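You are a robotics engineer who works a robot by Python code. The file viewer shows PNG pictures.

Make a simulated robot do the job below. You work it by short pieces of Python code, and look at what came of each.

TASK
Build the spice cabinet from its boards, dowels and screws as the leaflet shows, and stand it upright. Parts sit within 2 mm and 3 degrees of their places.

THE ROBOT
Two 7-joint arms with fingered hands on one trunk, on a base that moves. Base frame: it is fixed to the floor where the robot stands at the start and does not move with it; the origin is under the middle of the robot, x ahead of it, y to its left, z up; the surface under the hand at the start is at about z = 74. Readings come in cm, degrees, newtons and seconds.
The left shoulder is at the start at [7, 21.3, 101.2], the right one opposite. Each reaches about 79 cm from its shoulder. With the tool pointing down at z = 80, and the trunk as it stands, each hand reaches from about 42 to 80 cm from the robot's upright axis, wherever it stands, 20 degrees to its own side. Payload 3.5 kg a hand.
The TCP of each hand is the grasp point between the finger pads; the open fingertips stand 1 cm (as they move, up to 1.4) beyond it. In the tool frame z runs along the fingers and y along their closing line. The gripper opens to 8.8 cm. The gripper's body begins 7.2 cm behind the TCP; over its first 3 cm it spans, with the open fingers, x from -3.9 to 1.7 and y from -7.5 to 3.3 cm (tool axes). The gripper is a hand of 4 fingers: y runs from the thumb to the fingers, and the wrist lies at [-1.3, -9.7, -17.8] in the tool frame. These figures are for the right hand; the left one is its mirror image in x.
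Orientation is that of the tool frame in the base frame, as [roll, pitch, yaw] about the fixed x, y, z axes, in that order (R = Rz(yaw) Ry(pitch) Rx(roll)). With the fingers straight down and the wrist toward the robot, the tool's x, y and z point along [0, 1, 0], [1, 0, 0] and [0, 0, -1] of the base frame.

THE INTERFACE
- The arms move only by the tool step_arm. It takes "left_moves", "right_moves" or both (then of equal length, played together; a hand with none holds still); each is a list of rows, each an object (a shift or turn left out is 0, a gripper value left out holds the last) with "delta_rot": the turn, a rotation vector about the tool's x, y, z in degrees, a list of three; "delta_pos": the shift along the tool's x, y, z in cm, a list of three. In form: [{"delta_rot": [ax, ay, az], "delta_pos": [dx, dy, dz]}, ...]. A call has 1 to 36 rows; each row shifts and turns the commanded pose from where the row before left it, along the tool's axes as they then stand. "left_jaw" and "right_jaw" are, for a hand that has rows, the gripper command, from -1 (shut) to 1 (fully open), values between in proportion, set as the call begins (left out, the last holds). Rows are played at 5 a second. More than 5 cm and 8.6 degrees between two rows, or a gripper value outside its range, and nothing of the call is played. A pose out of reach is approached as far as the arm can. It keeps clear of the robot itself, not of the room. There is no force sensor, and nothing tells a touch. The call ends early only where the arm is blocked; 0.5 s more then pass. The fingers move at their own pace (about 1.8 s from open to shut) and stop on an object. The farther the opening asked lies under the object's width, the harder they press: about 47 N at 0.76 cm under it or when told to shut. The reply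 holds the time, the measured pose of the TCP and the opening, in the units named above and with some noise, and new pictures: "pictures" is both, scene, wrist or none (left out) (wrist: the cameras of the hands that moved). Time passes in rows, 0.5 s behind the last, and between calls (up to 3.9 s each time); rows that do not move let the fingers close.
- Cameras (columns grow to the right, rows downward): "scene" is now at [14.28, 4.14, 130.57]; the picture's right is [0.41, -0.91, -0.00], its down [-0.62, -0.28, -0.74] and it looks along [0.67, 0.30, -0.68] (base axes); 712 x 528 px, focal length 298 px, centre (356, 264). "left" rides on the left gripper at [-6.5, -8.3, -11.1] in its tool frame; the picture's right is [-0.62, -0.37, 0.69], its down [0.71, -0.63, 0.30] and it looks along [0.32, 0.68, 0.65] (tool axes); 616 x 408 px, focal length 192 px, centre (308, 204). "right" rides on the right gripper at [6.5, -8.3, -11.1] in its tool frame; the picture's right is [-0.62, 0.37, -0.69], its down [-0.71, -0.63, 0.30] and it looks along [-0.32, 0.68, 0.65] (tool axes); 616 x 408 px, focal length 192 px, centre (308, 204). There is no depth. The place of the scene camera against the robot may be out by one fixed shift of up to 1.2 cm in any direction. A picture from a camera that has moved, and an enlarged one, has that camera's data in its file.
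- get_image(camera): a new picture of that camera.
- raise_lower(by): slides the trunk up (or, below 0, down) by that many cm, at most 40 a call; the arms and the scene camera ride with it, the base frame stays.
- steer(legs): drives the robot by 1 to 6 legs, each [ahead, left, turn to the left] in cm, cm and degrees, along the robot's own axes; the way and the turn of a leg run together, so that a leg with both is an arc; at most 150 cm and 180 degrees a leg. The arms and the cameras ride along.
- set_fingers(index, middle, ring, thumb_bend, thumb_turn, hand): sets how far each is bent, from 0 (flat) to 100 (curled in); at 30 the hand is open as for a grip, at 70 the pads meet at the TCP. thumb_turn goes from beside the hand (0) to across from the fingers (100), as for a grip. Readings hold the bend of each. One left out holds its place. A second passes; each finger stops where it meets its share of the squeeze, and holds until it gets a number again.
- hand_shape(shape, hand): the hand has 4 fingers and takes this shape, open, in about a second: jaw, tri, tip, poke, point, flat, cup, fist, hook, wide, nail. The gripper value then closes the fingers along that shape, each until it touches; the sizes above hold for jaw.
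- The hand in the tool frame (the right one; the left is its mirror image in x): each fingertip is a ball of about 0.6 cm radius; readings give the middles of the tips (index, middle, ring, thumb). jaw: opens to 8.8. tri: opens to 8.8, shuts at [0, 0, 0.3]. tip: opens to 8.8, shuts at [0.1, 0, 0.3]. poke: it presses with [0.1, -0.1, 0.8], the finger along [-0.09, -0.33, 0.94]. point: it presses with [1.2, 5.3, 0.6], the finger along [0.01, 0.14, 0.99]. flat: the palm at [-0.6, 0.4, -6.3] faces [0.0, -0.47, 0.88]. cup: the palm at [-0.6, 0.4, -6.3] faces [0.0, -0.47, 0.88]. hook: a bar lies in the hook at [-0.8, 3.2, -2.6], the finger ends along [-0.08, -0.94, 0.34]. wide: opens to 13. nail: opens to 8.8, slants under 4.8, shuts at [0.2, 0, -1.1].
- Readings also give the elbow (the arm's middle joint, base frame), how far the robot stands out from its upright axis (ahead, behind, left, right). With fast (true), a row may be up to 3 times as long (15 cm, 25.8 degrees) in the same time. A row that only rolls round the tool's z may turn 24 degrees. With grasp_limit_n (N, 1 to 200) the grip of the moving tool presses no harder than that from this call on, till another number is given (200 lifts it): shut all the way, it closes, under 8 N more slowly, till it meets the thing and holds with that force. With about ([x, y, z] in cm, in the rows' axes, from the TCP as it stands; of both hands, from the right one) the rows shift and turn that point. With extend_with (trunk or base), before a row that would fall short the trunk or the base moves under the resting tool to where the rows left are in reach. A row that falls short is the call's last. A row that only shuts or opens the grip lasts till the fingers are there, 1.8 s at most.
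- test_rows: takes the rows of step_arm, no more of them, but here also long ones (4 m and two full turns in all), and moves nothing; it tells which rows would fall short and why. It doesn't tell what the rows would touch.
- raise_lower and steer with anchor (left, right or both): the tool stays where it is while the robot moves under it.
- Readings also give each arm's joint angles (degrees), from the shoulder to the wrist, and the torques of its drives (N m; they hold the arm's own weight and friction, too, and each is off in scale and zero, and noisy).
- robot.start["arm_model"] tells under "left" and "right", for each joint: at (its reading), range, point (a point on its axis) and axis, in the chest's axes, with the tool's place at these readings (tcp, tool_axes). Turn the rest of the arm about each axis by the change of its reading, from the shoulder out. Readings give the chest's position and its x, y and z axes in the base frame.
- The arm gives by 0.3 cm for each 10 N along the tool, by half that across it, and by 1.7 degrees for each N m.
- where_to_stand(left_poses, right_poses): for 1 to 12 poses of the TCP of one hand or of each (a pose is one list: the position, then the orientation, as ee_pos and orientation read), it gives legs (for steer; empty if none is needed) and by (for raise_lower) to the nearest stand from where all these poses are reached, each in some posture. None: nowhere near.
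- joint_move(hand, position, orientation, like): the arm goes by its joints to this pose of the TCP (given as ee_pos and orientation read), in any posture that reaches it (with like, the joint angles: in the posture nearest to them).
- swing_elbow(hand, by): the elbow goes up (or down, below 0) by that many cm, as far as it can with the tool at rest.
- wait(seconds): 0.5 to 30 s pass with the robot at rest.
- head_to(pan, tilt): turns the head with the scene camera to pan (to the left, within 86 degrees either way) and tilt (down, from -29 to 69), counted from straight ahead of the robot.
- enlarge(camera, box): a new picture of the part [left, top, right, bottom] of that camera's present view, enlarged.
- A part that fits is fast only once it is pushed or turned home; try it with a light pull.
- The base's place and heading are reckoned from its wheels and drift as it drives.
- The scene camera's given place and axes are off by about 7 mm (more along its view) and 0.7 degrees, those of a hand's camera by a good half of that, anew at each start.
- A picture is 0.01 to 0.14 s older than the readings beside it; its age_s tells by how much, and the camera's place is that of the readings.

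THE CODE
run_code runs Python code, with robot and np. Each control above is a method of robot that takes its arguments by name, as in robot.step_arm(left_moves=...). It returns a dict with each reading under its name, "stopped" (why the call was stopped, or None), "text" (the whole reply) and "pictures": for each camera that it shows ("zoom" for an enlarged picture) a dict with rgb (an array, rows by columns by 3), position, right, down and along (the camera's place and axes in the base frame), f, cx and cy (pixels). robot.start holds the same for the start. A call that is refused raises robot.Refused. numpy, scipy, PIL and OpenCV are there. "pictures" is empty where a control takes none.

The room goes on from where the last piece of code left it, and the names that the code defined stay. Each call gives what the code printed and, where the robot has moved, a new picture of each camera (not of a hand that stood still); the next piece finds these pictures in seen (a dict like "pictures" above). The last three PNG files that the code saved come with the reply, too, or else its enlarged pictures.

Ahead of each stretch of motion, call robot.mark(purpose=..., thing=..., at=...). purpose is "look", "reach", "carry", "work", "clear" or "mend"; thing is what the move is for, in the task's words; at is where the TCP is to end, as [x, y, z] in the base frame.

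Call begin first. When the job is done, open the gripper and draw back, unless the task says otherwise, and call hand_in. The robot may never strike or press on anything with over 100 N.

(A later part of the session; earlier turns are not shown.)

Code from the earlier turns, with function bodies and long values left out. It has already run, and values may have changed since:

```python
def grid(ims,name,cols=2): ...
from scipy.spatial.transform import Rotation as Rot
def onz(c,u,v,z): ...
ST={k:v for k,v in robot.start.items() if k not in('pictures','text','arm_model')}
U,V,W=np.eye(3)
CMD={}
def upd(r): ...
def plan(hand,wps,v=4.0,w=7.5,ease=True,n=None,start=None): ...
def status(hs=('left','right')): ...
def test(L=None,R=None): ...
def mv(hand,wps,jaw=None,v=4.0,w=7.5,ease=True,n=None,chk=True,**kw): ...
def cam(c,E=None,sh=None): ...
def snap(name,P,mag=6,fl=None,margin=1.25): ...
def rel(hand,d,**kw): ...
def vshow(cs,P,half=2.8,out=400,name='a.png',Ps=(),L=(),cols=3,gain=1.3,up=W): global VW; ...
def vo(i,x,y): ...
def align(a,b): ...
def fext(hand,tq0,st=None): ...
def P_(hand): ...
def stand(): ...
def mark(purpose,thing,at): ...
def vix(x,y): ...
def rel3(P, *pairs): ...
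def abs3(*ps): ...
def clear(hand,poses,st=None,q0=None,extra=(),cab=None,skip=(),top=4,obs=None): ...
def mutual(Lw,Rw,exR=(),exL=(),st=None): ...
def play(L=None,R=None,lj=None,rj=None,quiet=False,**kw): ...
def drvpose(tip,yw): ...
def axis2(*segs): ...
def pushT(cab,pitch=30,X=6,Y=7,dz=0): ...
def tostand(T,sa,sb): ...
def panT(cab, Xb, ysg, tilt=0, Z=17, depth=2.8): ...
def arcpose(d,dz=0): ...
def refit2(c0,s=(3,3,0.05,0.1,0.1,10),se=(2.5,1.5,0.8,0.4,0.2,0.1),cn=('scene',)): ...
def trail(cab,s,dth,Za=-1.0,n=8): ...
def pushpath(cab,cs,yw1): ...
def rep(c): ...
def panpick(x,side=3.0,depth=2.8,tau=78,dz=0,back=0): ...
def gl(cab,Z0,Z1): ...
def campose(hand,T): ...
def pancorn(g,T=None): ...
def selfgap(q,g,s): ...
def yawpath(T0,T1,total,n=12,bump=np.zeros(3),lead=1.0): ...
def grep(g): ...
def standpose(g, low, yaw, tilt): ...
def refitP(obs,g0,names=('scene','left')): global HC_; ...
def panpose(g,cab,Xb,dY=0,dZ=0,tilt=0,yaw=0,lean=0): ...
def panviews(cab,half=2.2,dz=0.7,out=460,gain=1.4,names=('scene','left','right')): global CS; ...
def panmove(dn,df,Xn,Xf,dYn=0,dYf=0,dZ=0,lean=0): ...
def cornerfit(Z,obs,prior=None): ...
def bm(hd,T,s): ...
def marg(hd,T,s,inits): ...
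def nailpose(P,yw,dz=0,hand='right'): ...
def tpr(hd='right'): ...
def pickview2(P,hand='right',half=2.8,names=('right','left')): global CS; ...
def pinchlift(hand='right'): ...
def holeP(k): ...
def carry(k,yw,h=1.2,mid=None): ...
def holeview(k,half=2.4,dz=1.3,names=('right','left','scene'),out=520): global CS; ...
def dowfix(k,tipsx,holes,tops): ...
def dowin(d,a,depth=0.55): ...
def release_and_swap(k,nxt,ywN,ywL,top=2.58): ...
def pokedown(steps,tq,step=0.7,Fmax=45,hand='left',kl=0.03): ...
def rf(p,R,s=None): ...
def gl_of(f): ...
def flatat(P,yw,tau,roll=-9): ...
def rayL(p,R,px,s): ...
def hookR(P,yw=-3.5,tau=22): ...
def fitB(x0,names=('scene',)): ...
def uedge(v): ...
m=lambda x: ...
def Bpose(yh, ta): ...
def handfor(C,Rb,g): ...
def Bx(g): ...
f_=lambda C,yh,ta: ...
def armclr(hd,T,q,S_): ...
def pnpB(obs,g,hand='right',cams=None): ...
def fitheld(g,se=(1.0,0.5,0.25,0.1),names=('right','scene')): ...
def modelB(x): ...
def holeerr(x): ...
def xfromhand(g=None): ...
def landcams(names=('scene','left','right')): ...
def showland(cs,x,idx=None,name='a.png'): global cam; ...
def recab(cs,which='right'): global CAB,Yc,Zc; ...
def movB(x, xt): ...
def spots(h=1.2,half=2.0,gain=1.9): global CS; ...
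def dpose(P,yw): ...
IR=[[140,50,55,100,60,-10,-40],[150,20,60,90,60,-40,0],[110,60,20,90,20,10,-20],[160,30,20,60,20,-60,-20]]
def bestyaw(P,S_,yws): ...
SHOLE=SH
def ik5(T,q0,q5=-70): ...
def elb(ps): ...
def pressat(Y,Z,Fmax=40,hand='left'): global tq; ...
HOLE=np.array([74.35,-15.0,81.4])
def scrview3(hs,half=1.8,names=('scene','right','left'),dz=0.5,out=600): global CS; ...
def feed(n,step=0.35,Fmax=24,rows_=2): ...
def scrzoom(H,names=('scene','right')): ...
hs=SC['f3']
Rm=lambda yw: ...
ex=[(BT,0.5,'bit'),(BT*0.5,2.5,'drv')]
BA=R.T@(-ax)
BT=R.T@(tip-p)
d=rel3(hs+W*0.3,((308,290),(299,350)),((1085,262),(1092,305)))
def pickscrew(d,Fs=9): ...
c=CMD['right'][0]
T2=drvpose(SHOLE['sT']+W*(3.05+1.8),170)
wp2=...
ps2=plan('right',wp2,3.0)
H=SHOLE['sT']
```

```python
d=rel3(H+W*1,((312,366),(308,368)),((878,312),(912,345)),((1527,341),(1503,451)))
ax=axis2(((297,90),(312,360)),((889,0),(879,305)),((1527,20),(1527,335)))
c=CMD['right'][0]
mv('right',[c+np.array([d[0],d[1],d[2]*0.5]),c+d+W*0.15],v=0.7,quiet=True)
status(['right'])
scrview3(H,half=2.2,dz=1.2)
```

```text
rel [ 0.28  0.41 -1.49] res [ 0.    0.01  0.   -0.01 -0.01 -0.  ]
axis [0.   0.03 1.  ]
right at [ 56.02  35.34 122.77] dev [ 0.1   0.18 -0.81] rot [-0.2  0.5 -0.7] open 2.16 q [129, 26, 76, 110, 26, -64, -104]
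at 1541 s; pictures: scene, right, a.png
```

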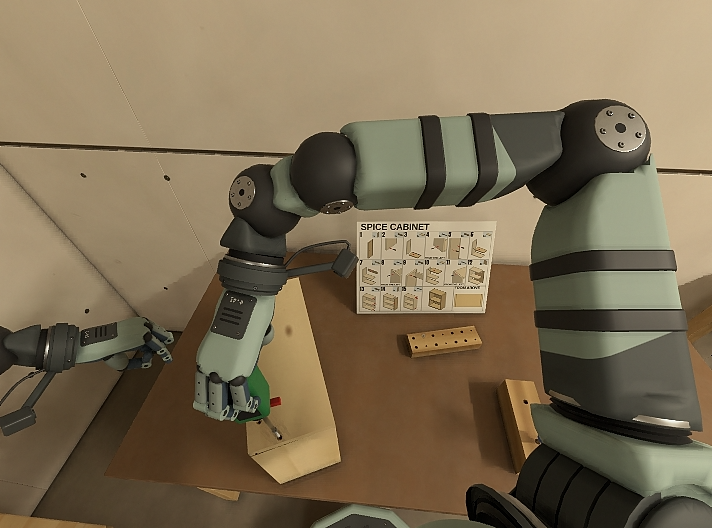

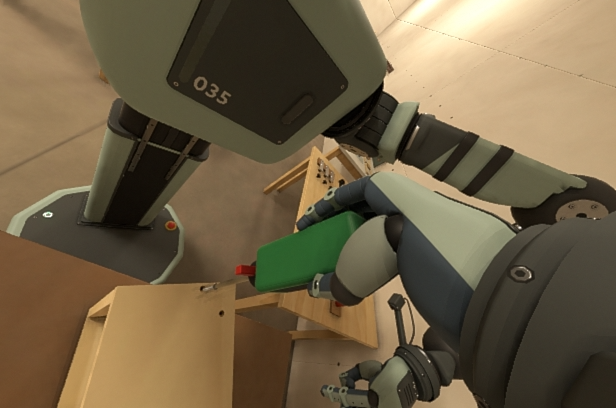

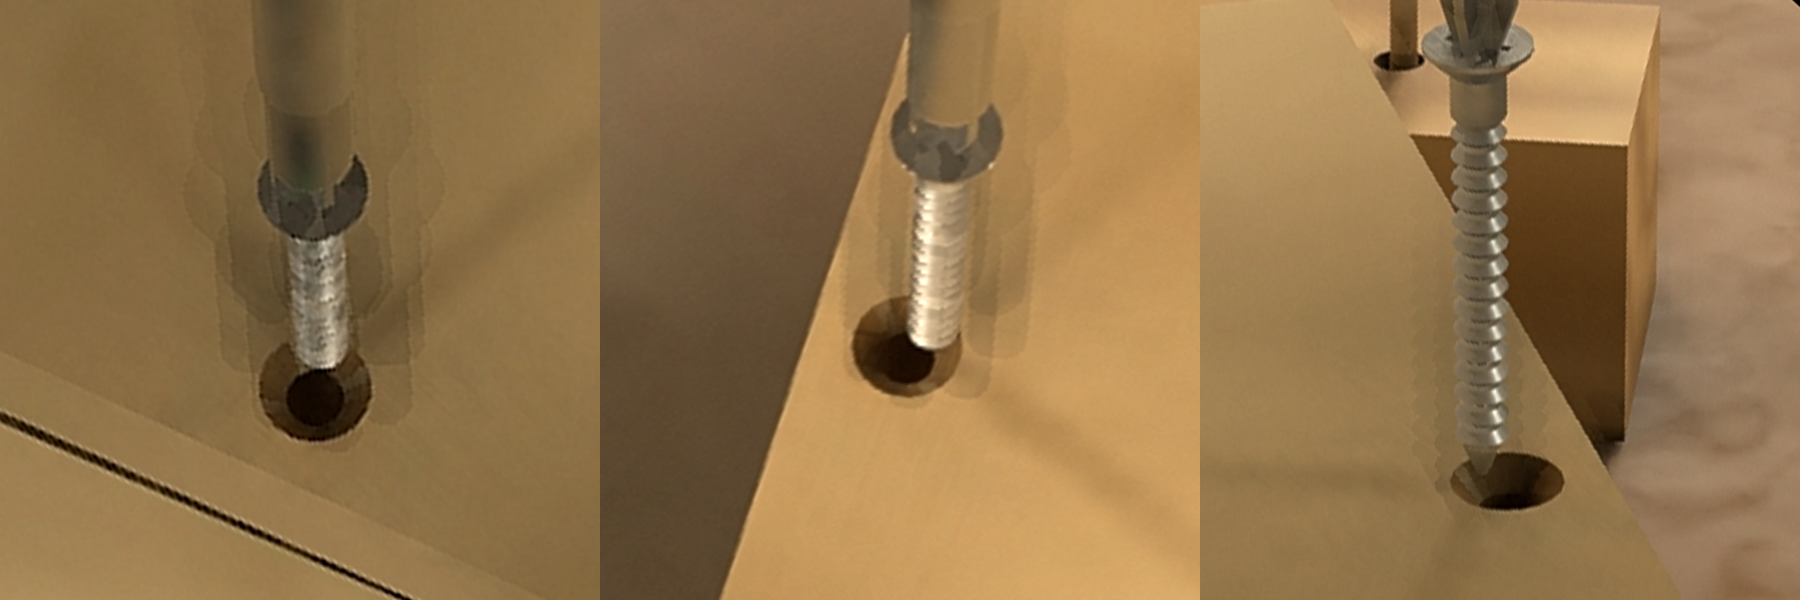

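```python
d=rel3(H+W*0.2,((322,362),(315,388)),((931,345),(907,345)),((1481,474),(1507,481)))
mark('work','screw',P_('right')[0]-W*3.7)
Z0=P_('right')[0][2]+d[2]
c=CMD['right'][0]
mv('right',[c+np.array([d[0],d[1],-0.15]),c+np.array([d[0],d[1],-1.3])],v=0.45,quiet=True);tqS=np.array(ST['right_joint torques'])
feed(8,Fmax=17)
scrview3(H,half=2.2,dz=1.0);print(ST['right_fingertips'])
```

```text
rel [-0.17 -0.09 -0.09] res [-0.01  0.01 -0.01  0.   -0.02 -0.  ]
0 in 1.64 F [ 0.13 -0.21  0.1 ] [55.69 35.41] 2.12 None
1 in 1.58 F [-1.46  0.59  4.29] [55.56 35.34] 2.11 None
2 in 1.96 F [-0.95 -0.97  7.21] [55.7 35.4] 2.14 None
3 in 2.02 F [-2.41 -0.97 12.39] [55.68 35.32] 2.17 None
4 in 2.22 F [-2.13 -0.9  17.14] [55.67 35.32] 2.19 None
[[0.56, 0.83, 0.11], [-1.0, 2.05, 0.29], [-2.13, 2.87, 0.0], [-2.87, -2.25, -0.6]]
at 1547 s; pictures: scene, right, a.png
```

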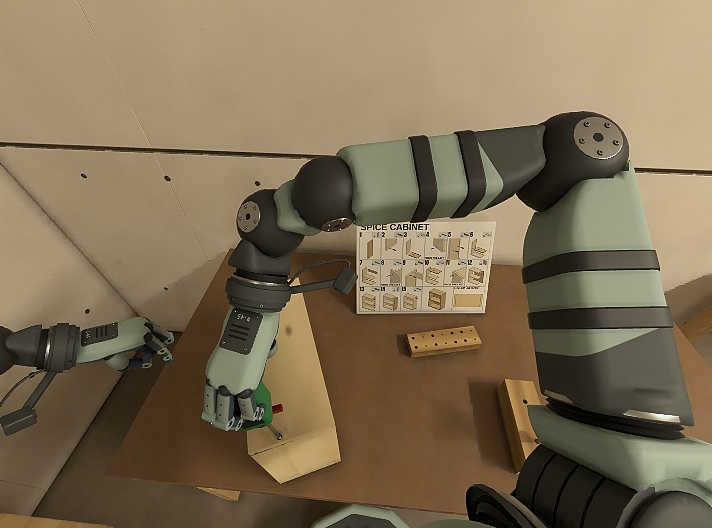

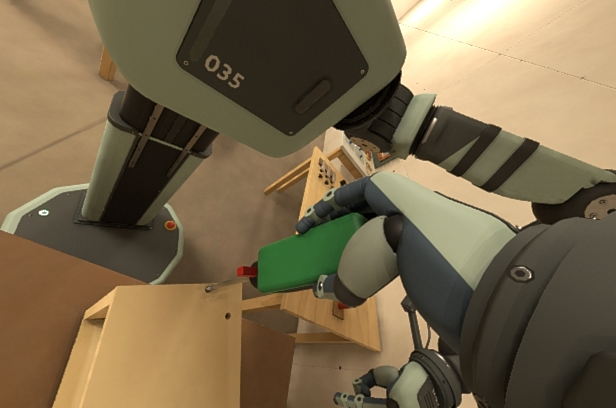

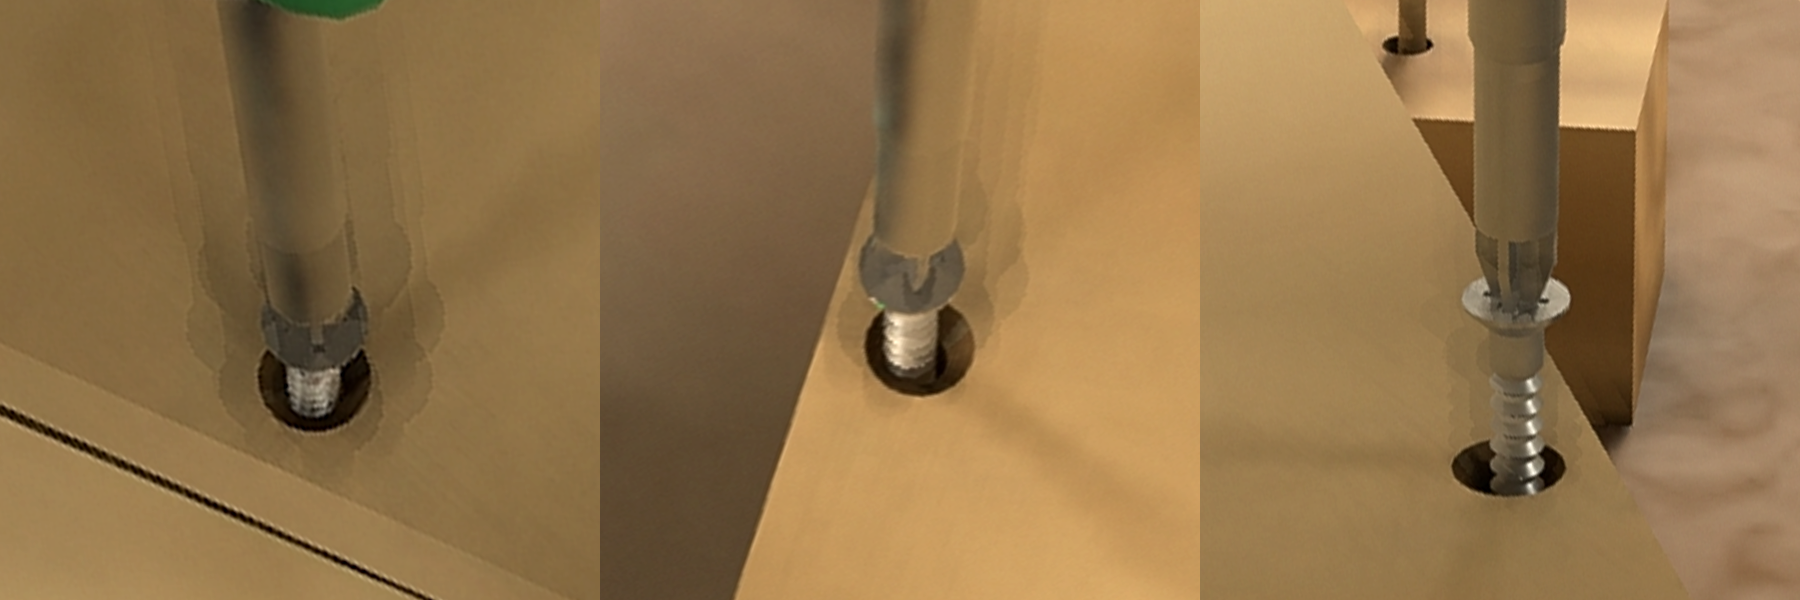

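```python
ax=axis2(((272,30),(312,310)),((928,10),(914,245)),((1517,10),(1516,230)))
def feed(n,step=0.35,Fmax=24,rows_=2,side=(0,0),ns=3):
    for i in range(n):
        rel('right',-W*step+(np.r_[side,0]/ns if i<ns else 0),n=rows_,quiet=True);F=fext('right',tqS)
        print(i,'in %.2f'%(Z0-P_('right')[0][2]),'F',F,P_('right')[0][:2],ST['right_opening'],ST['right_fingertips'][3],ST.get('stopped'))
        if F[2]>Fmax: break
feed(5,Fmax=27,side=-ax[:2]*17*0.4)
scrview3(H,half=2.2,dz=1.0);print(ST['right_fingertips'])
```

```text
axis [-0.01  0.06  1.  ]
0 in 2.49 F [ 3.15  2.07 17.8 ] [55.89 35.17] 2.16 [-1.96, -2.08, -0.2] None
1 in 2.77 F [ 0.49  6.22 17.82] [55.85 35.27] 1.97 [-2.35, -1.76, -0.46] None
2 in 2.94 F [ 0.31  4.29 21.91] [55.76 35.08] 1.98 [-2.49, -1.67, -0.38] None
3 in 3.16 F [ 1.6   2.79 26.67] [55.69 35.  ] 1.99 [-2.18, -1.65, -0.37] None
4 in 3.35 F [ 0.96  2.59 28.28] [55.81 35.14] 1.99 [-2.18, -1.65, -0.37] None
[[0.37, -1.01, -0.75], [-0.74, 2.76, 0.46], [-2.2, 3.54, -0.11], [-2.18, -1.65, -0.37]]
at 1556 s; pictures: scene, right, a.png
```

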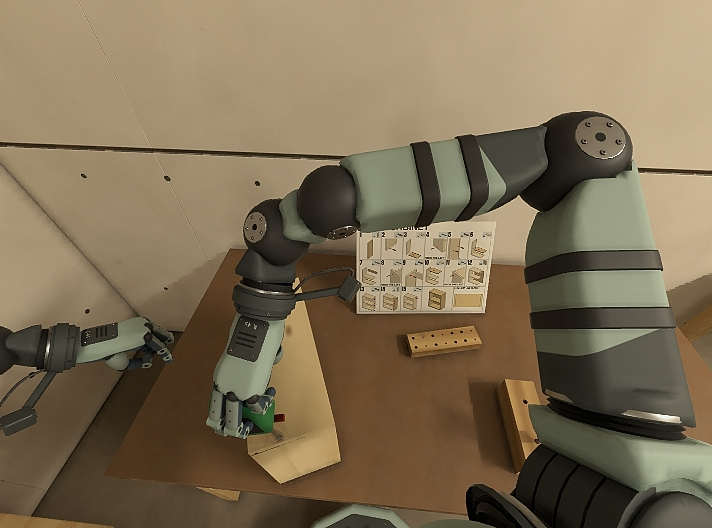

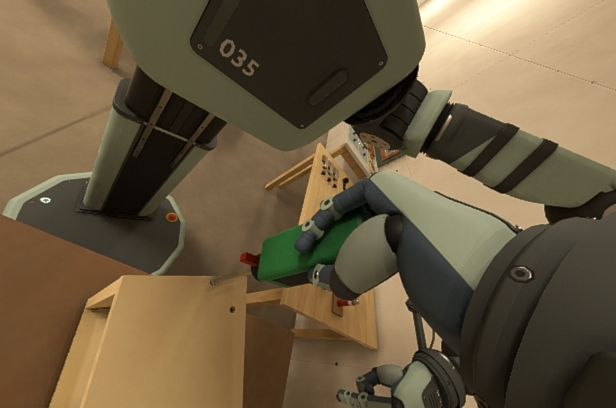

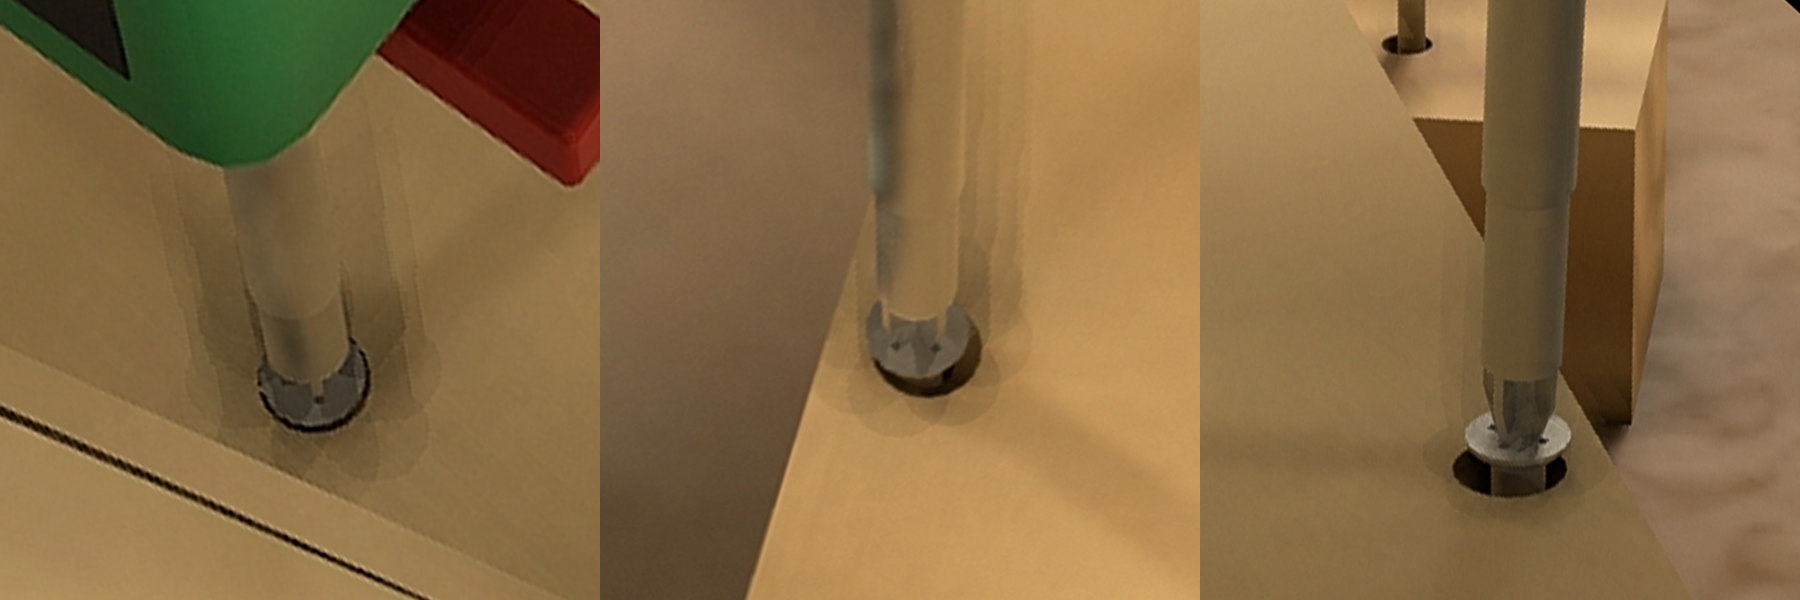

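```python
A=scrzoom(H,('scene','right','left'))
feed(3,step=0.33,Fmax=33)
B=scrzoom(H,('scene','right','left'))
grid([np.clip(v['rgb']*1.4,0,255).astype(np.uint8) for v in A+B],'a.png',cols=3)
print(ST['right_fingertips']);status(['right'])
```

```text
0 in 3.82 F [ 0.08  3.78 26.66] [55.75 35.11] 1.96 [-2.25, -1.64, -0.25] None
1 in 3.92 F [-1.27  4.26 31.58] [55.66 35.2 ] 1.96 [-2.31, -1.68, -0.46] None
2 in 4.07 F [-2.96  4.96 35.68] [55.52 35.24] 1.9 [-2.53, -1.72, -0.5] None
[[0.37, -1.01, -0.75], [-0.57, 2.52, 0.42], [-2.12, 3.75, -0.16], [-2.53, -1.72, -0.5]]
right at [ 55.52  35.24 118.61] dev [-0.33  0.6   0.82] rot [ 2.6 -0.2  0.9] open 1.9 q [125, 26, 74, 114, 26, -57, -111]
at 1562 s; pictures: scene, right, a.png
```

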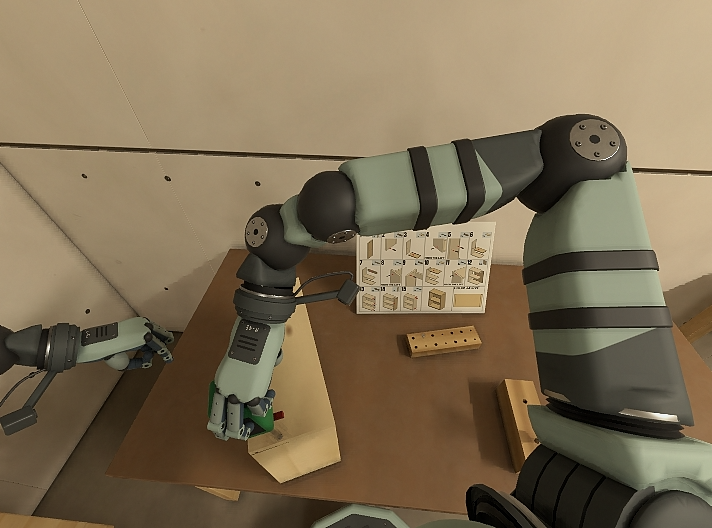

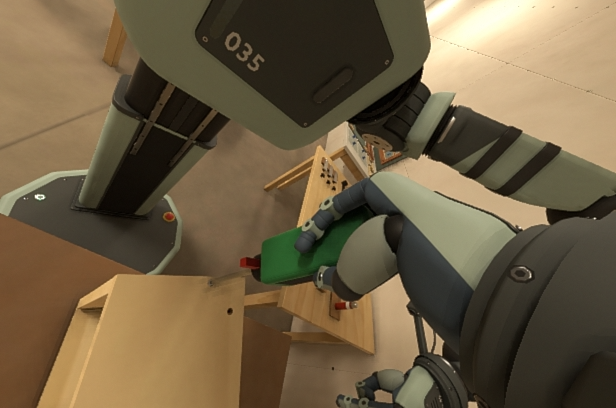

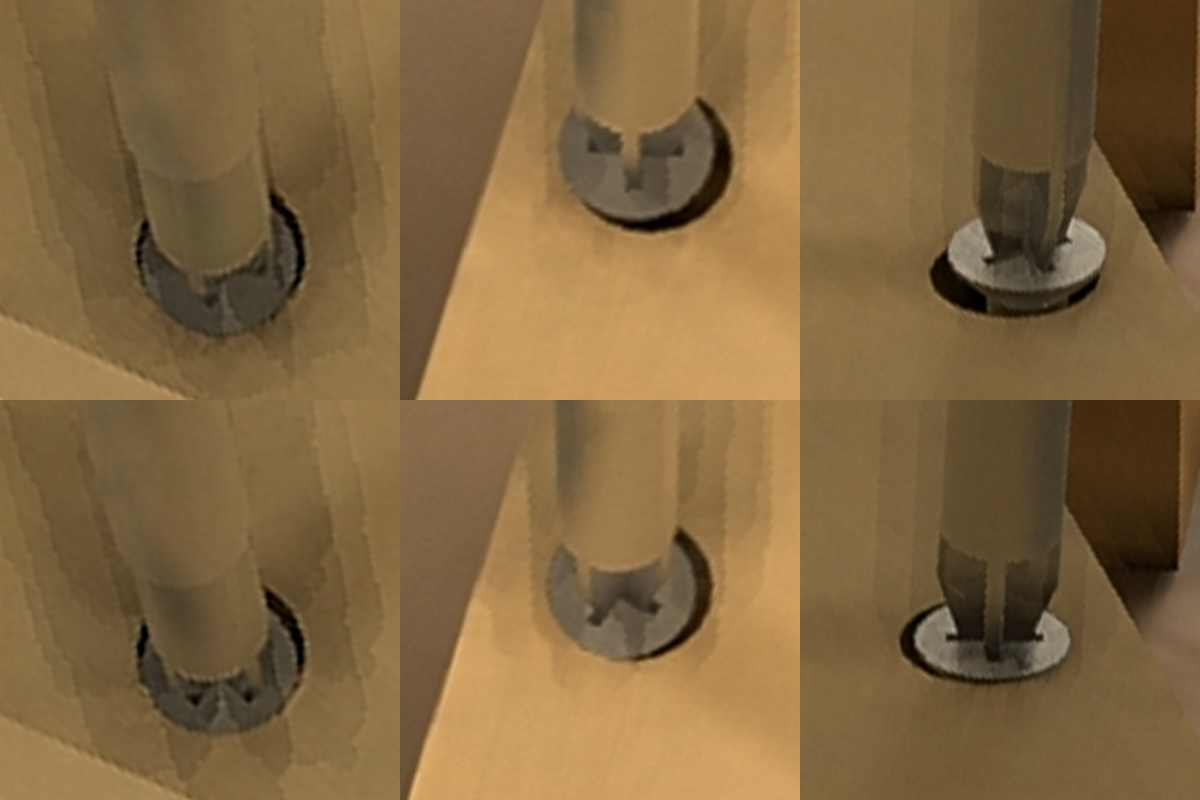

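```python
A=scrzoom(H,('scene','right','left'))
upd(robot.wait(seconds=0.8));print(fext('right',tqS))
B=scrzoom(H,('scene','right','left'))
grid([np.clip(v['rgb']*1.4,0,255).astype(np.uint8) for v in A+B],'a.png',cols=3)
print(ST['right_fingertips']);status(['right'])
```

```text
[-3.49  6.25 34.22]
[[0.37, -1.01, -0.75], [-0.57, 2.52, 0.42], [-2.12, 3.75, -0.16], [-2.53, -1.72, -0.5]]
right at [ 55.56  35.27 118.6 ] dev [-0.29  0.63  0.81] rot [ 2.7 -0.1  0.9] open 1.9 q [125, 26, 74, 114, 26, -57, -111]
at 1563 s; pictures: scene, a.png
```

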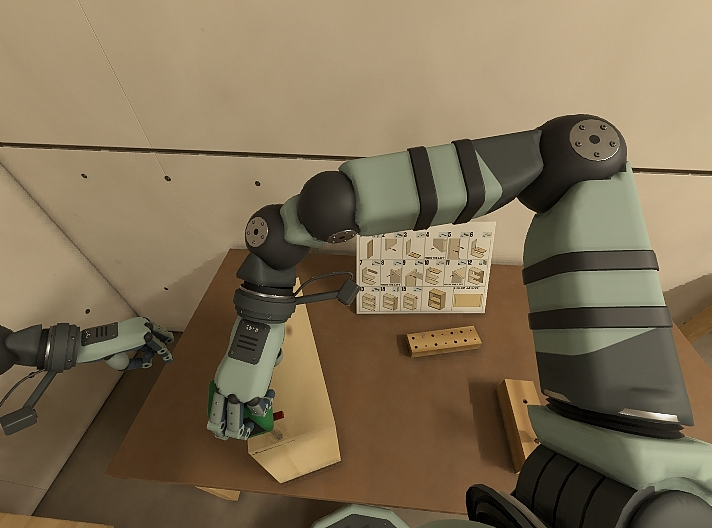

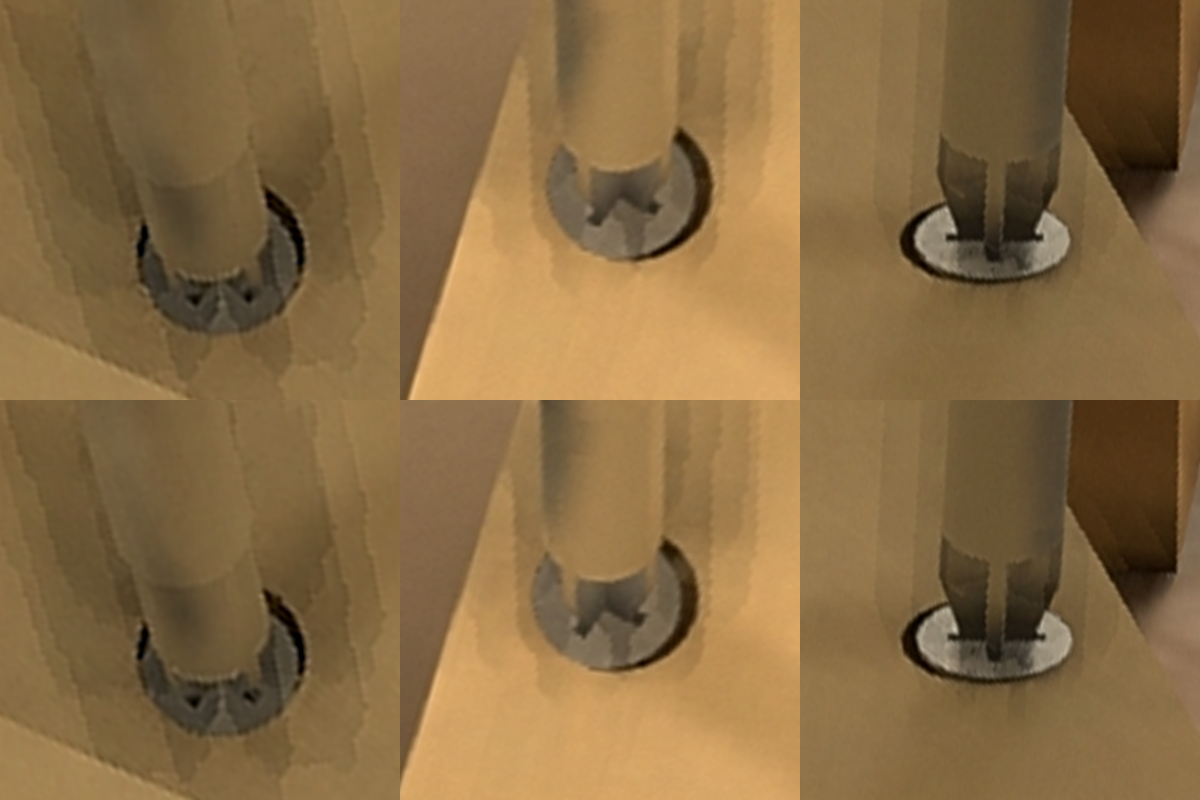

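```python
mark('clear','screw',P_('right')[0]+W*4)
rel('right',W*1.7,v=0.7,quiet=True);rel('right',W*2.8,v=1.2,quiet=True)
status(['right']);print(ST['right_fingertips'])
p,R=P_('right');Pm=H+W*9
CS=[snap(n,np.array([H+W*22,H-W*2,Pm+V*6,Pm-V*6,Pm+U*6,Pm-U*6])) for n in ('scene','right','left')]
A=scrzoom(H,('scene','right','left'));grid([np.clip(v['rgb']*1.4,0,255).astype(np.uint8) for v in A],'b.png',cols=3)
vshow(CS,Pm,half=13,out=650,cols=3,gain=1.5)
```

```text
right at [ 55.76  34.81 121.64] dev [-0.09  0.16 -0.65] rot [ 0.   0.4 -0.8] open 1.43 q [127, 26, 76, 112, 27, -61, -106]
[[0.47, -1.54, -1.03], [-0.69, 2.84, 0.58], [-2.0, 3.49, -0.09], [-2.08, -1.58, -0.26]]
at 1566 s; pictures: scene, right, b.png, a.png
```

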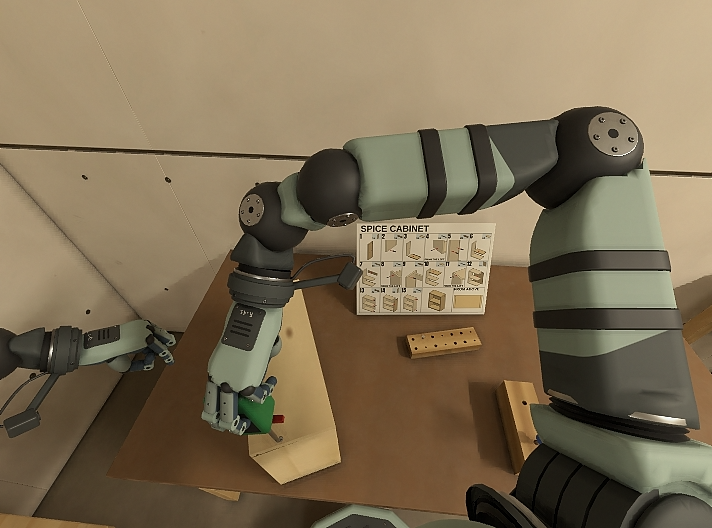

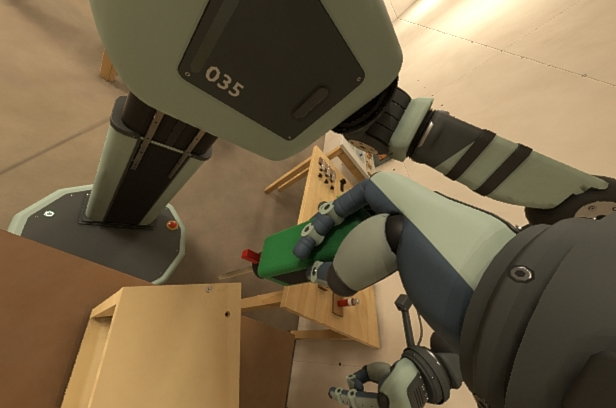

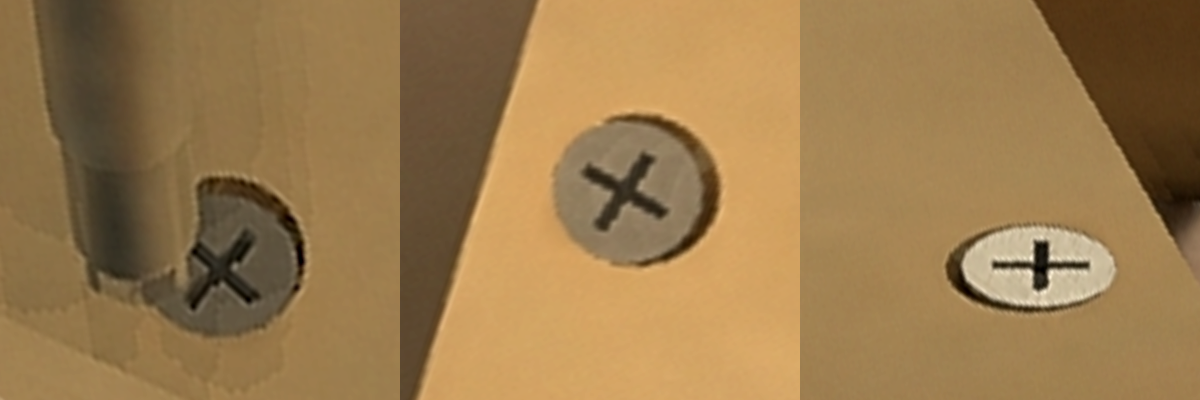

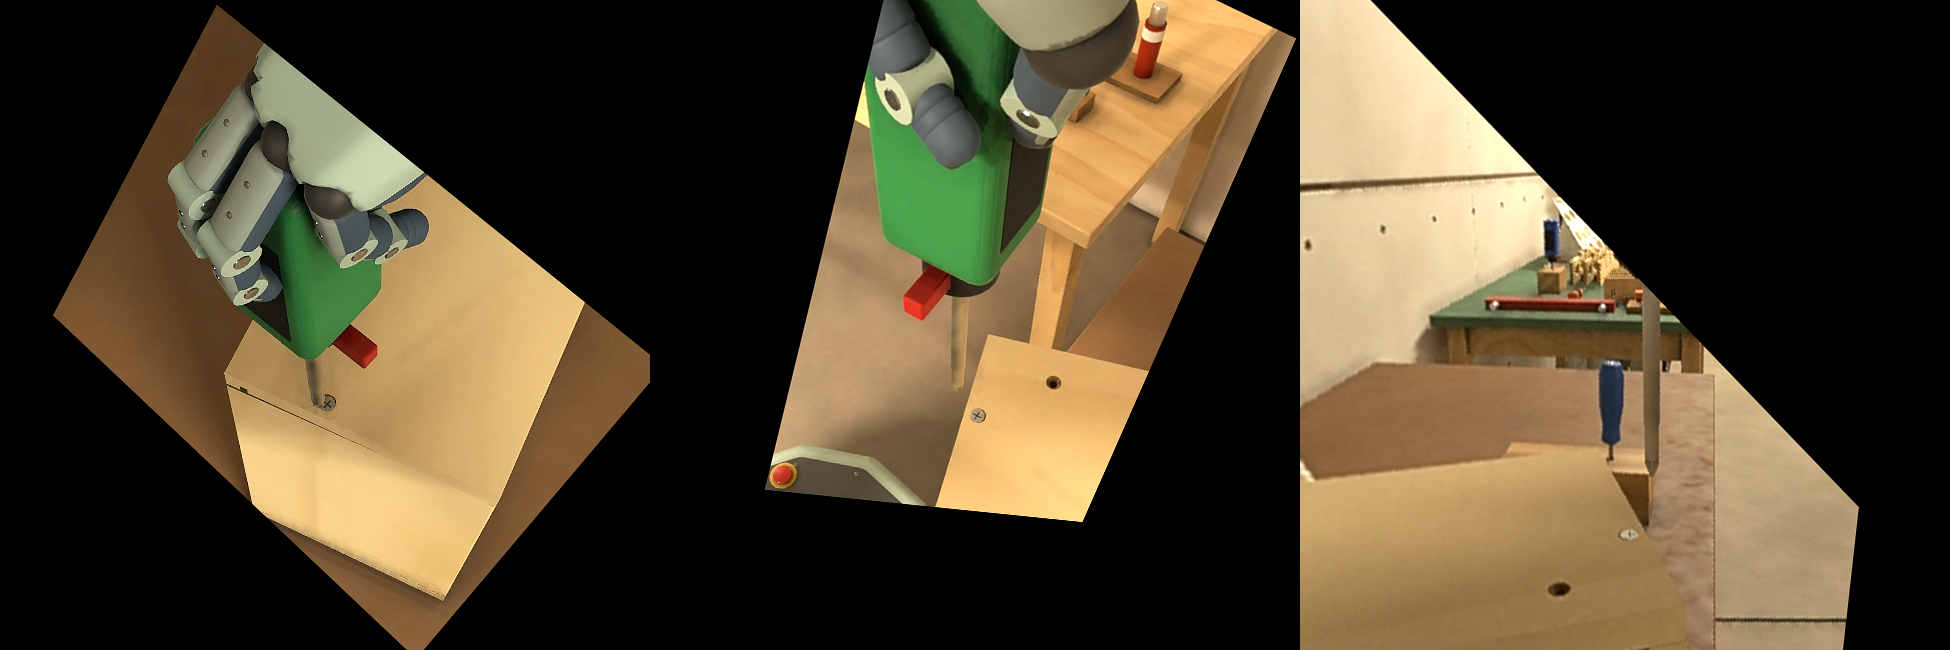

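```python
tip=abs3((318,405),(957,388),(1652,475));ax=axis2(((311,362),(318,405)),((961,300),(957,385)),((1651,295),(1652,465)))
p,R=P_('right');BA=R.T@(-ax);BT=R.T@(tip-p);print(BA,BT,BT-BA*BT[2]/BA[2])
def edgedir(a,b,z):
    v,x1,y1=vo(vix(*a),*a);_,x2,y2=vo(vix(*b),*b);k=cam(v);e=onz(k,x2,y2,z)-onz(k,x1,y1,z);print(e,np.degrees(np.arctan2(e[1],e[0])));return e/np.linalg.norm(e)
e=edgedir((986,284),(886,244),tip[2]+9.7);e2=edgedir((381,290),(318,355),tip[2]+9.7)
DRVY=R.T@e;print('driver y in tool',DRVY,'hand yaw',np.degrees(np.arctan2(R[1,1],R[0,1])))
for z in (74.7,83.5):
    print(z,[(yw,marg('right',drvpose([HOLE[0],HOLE[1],z],yw),stand(),IR+[ST['right_joint angles'],[68,124,68,115,15,-11,-113]])[0]) for yw in range(-50,110,10)])
```

```text
abs (array([ 55.12,  36.01, 104.49]), array([0.26, 0.27, 0.1 ]))
axis [-0.    0.08  1.  ]
[ 0.08 -0.16  0.98] [-0.97 -1.57 17.1 ] [-2.43  1.13  0.  ]
[-4.03 -0.93  0.  ] -167.03466835116677
[-3.51 -0.46  0.  ] -172.53680446830433
driver y in tool [0.4  0.91 0.13] hand yaw 169.25728254059698
74.7 [(-50, 12), (-40, 10), (-30, 8), (-20, 9), (-10, 11), (0, 12), (10, 15), (20, 18), (30, 23), (40, 26), (50, 27), (60, 29), (70, 32), (80, 35), (90, 33), (100, 29)]
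83.5 [(-50, -99), (-40, -99), (-30, -99), (-20, -99), (-10, -99), (0, -99), (10, 4), (20, 8), (30, 10), (40, 11), (50, 12), (60, 14), (70, 17), (80, 21), (90, 24), (100, 26)]
at 1566 s; pictures: none, as the robot has not moved
```

```python
T=drvpose(HOLE+W*2.0,72);p0,R0=CMD['right'];o=np.array([-.6,-.05,-.8])
Rm=lambda yw:drvpose(hs,yw)[1]
wps=[(np.array([60,28,124.]),Rm(160)),(np.array([71,14,121.]),Rm(132)),(np.array([77,-3,110.]),Rm(97)),(T[0]-o+W*3+V*1.5,Rm(76)),(T[0]-o,T[1])]
ps=plan('right',wps,3.0,6.5);ex=[(BT,0.5,'bit'),(BT*0.5,2.5,'drv')]
clear('right',ps+[drvpose(HOLE-W*6.7,72)],extra=ex,top=6)
if test(R=ps+[drvpose(HOLE-W*6,72)]):
    mark('mend','powered screwdriver',T[0])
    play(R=ps)
    print(ST['right_fingertips'])
    scrview3(HOLE,half=4,dz=2.0,names=('scene','right'),out=700)
```

```text
right ikerr 1.8 [(-0.8, 'block', 'drv', 23), (0.1, 'table', 'bit', 23), (0.3, 'blue', 'hand', 23), (3.0, 'B', 'bit', 0), (4.5, 'top', 'bit', 0), (6.0, 'rail', 'bit', 0)] q [53, 117, 64, 101, -4, -42, -137]
test: every row is in reach
right at [ 71.69 -15.22 100.34] dev [-0.62  0.03 -0.85] rot [ 0.1  0.5 -0.5] open 1.26 q [88, 132, 81, 106, 56, -39, -153]
[[0.29, -1.08, -0.57], [-0.41, 2.94, 0.75], [-1.74, 3.57, 0.03], [-1.61, -1.51, -0.11]]
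at 1572 s; pictures: scene, right, a.png
```

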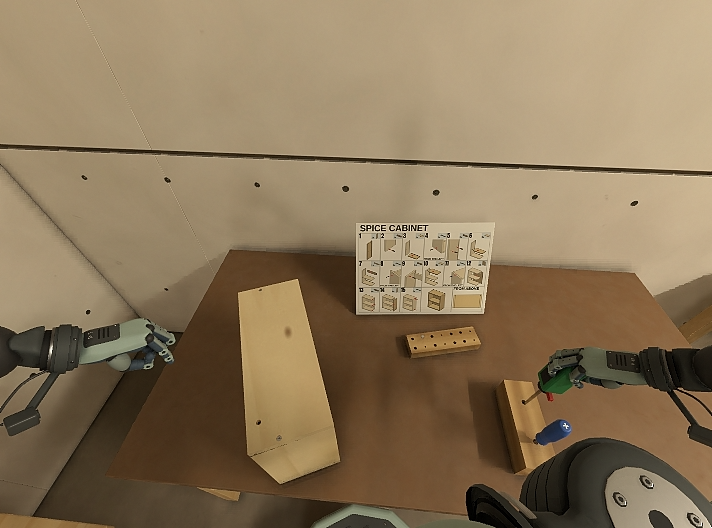

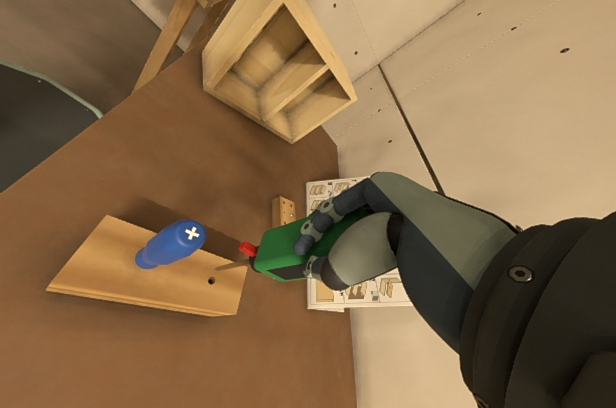

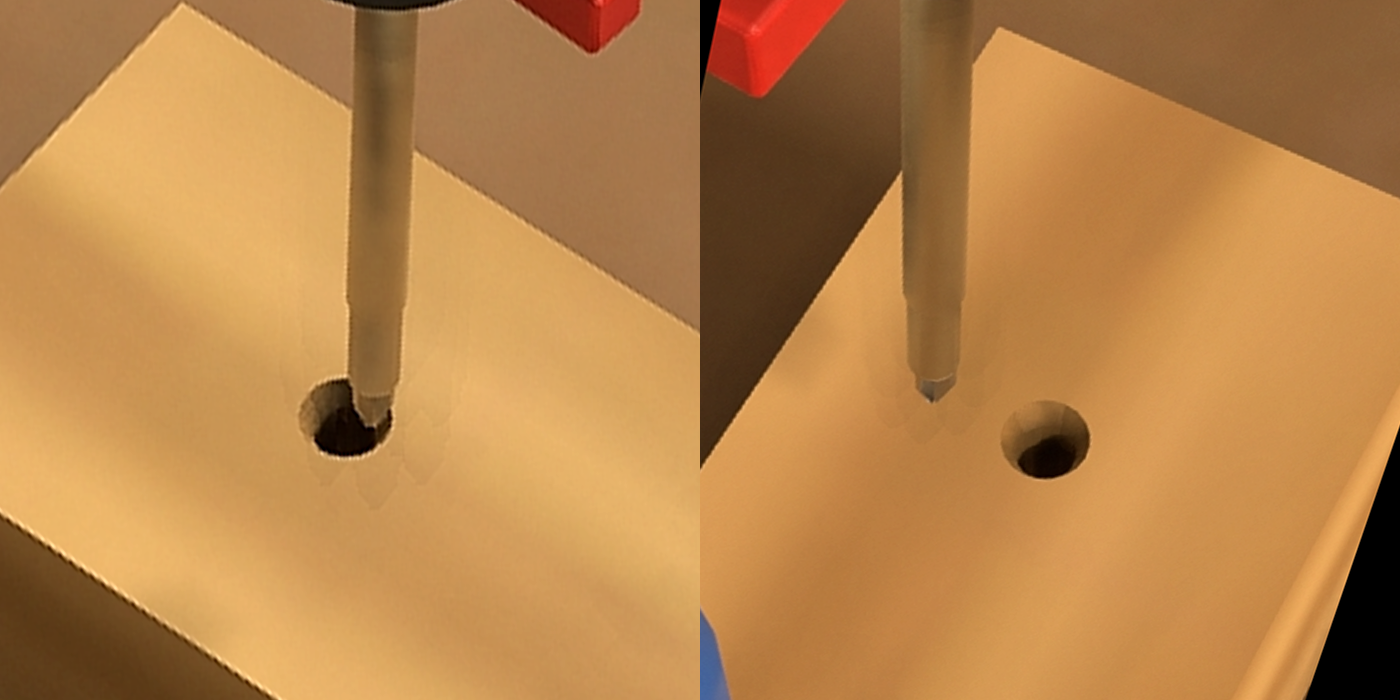

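```python
tip=abs3((372,427),(932,402));ax=axis2(((386,20),(373,390)),((937,10),(934,370)))
p,R=P_('right');BA=R.T@(-ax);BT=R.T@(tip-p);print(BA,BT)
d=rel3(HOLE+W*1,((372,427),(345,417)),((932,402),(1045,439)))
c,Rc=CMD['right'];Q=align(ax,W);pv=c+Rc@BT
def swing(dd,Q,f=1.0):
    c,Rc=CMD['right'];pv=c+Rc@BT;Qf=Rot.from_rotvec(Rot.from_matrix(Q).as_rotvec()*f).as_matrix();return (pv+dd+Qf@(c-pv),Qf@Rc)
mv('right',[swing(np.array([d[0],d[1],d[2]*0.4]),Q),swing(d+W*0.3,Q)],v=0.9,quiet=True)
scrview3(HOLE,half=2.5,dz=1.0,names=('scene','right'),out=600)
```

```text
abs (array([ 73.23, -14.22,  83.57]), array([0.18, 0.18]))
axis [ 0.01 -0.04  1.  ]
[ 0.1  -0.12  0.99] [ 0.14 -1.17 16.83]
rel [ 1.14 -0.87 -1.89] res [-0.02 -0.02 -0.01  0.02]
at 1574 s; pictures: scene, right, a.png
```

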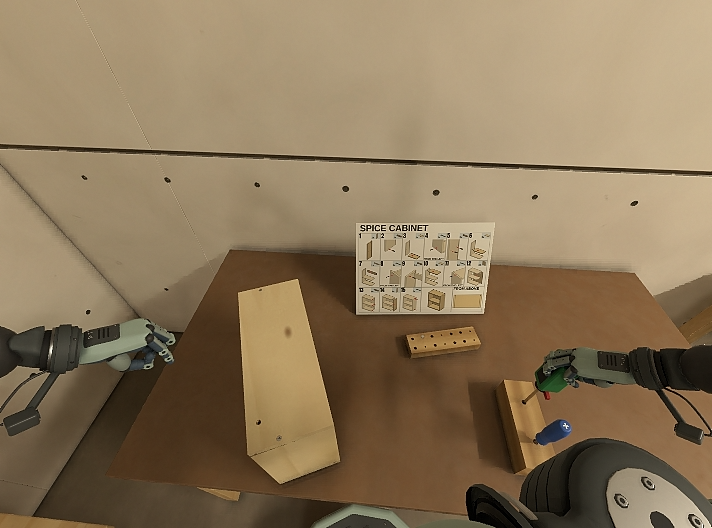

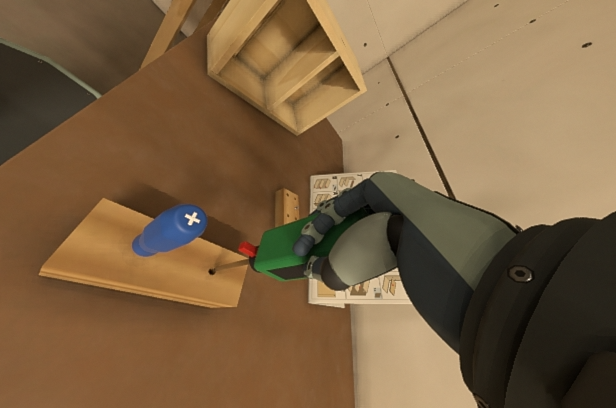

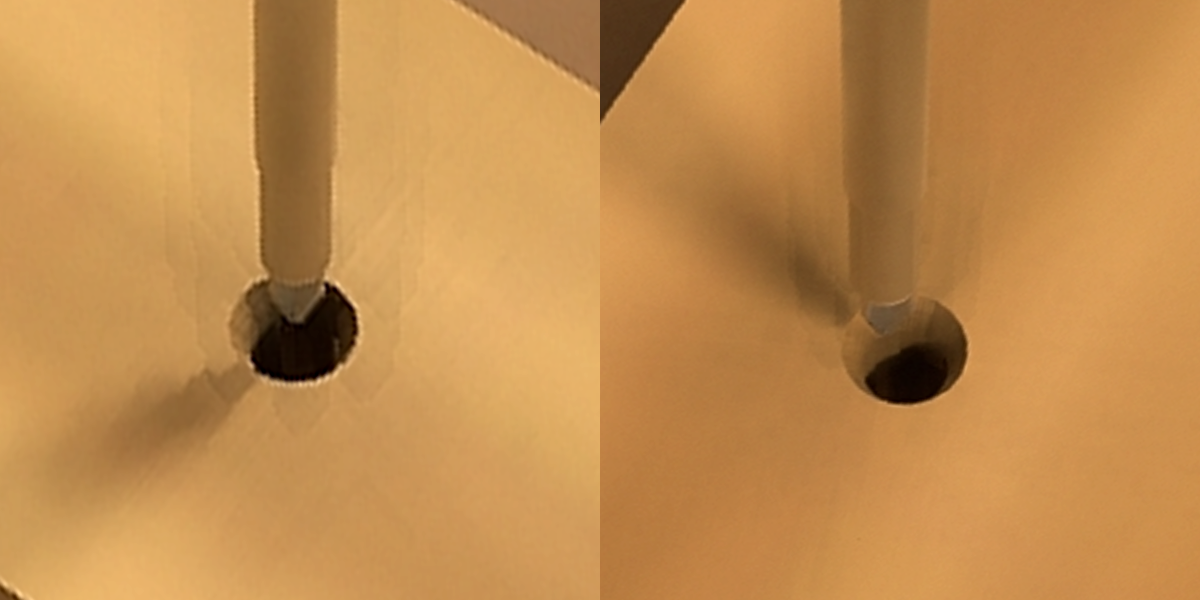

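```python
d=rel3(HOLE,((297,321),(294,331)),((884,333),(905,349)))
zs=P_('right')[0][2]+d[2];c=CMD['right'][0]
mv('right',[c+np.array([d[0],d[1],-0.3]),c+np.array([d[0],d[1],-2])],v=0.7,quiet=True)
tq=np.array(ST['right_joint torques'])
rel('right',-W*3.8,v=1.2,quiet=True);print(zs-P_('right')[0][2],fext('right',tq))
for i in range(7):
    rel('right',-W*0.35,n=1,quiet=True);F=fext('right',tq);print(round(zs-P_('right')[0][2],2),F)
    if F[2]>4: break
P=HOLE+W*8
CS=[snap(n,np.array([P-W*10,P+W*12,P+V*8,P-V*8,P+U*8,P-U*8])) for n in ('scene','right')]
vshow(CS,P,half=10,out=700);print(ST['right_fingertips'])
```

```text
rel [ 0.14 -0.12 -0.42] res [-0.01 -0.01 -0.01  0.01]
5.2905893334935 [-1.26 -1.3   1.89]
5.77 [-2.16 -1.94  3.33]
6.15 [-2.8  -2.74  4.78]
[[0.32, -1.38, -0.78], [-0.41, 2.94, 0.75], [-1.83, 3.61, 0.03], [-1.62, -1.49, -0.29]]
at 1577 s; pictures: scene, right, a.png
```

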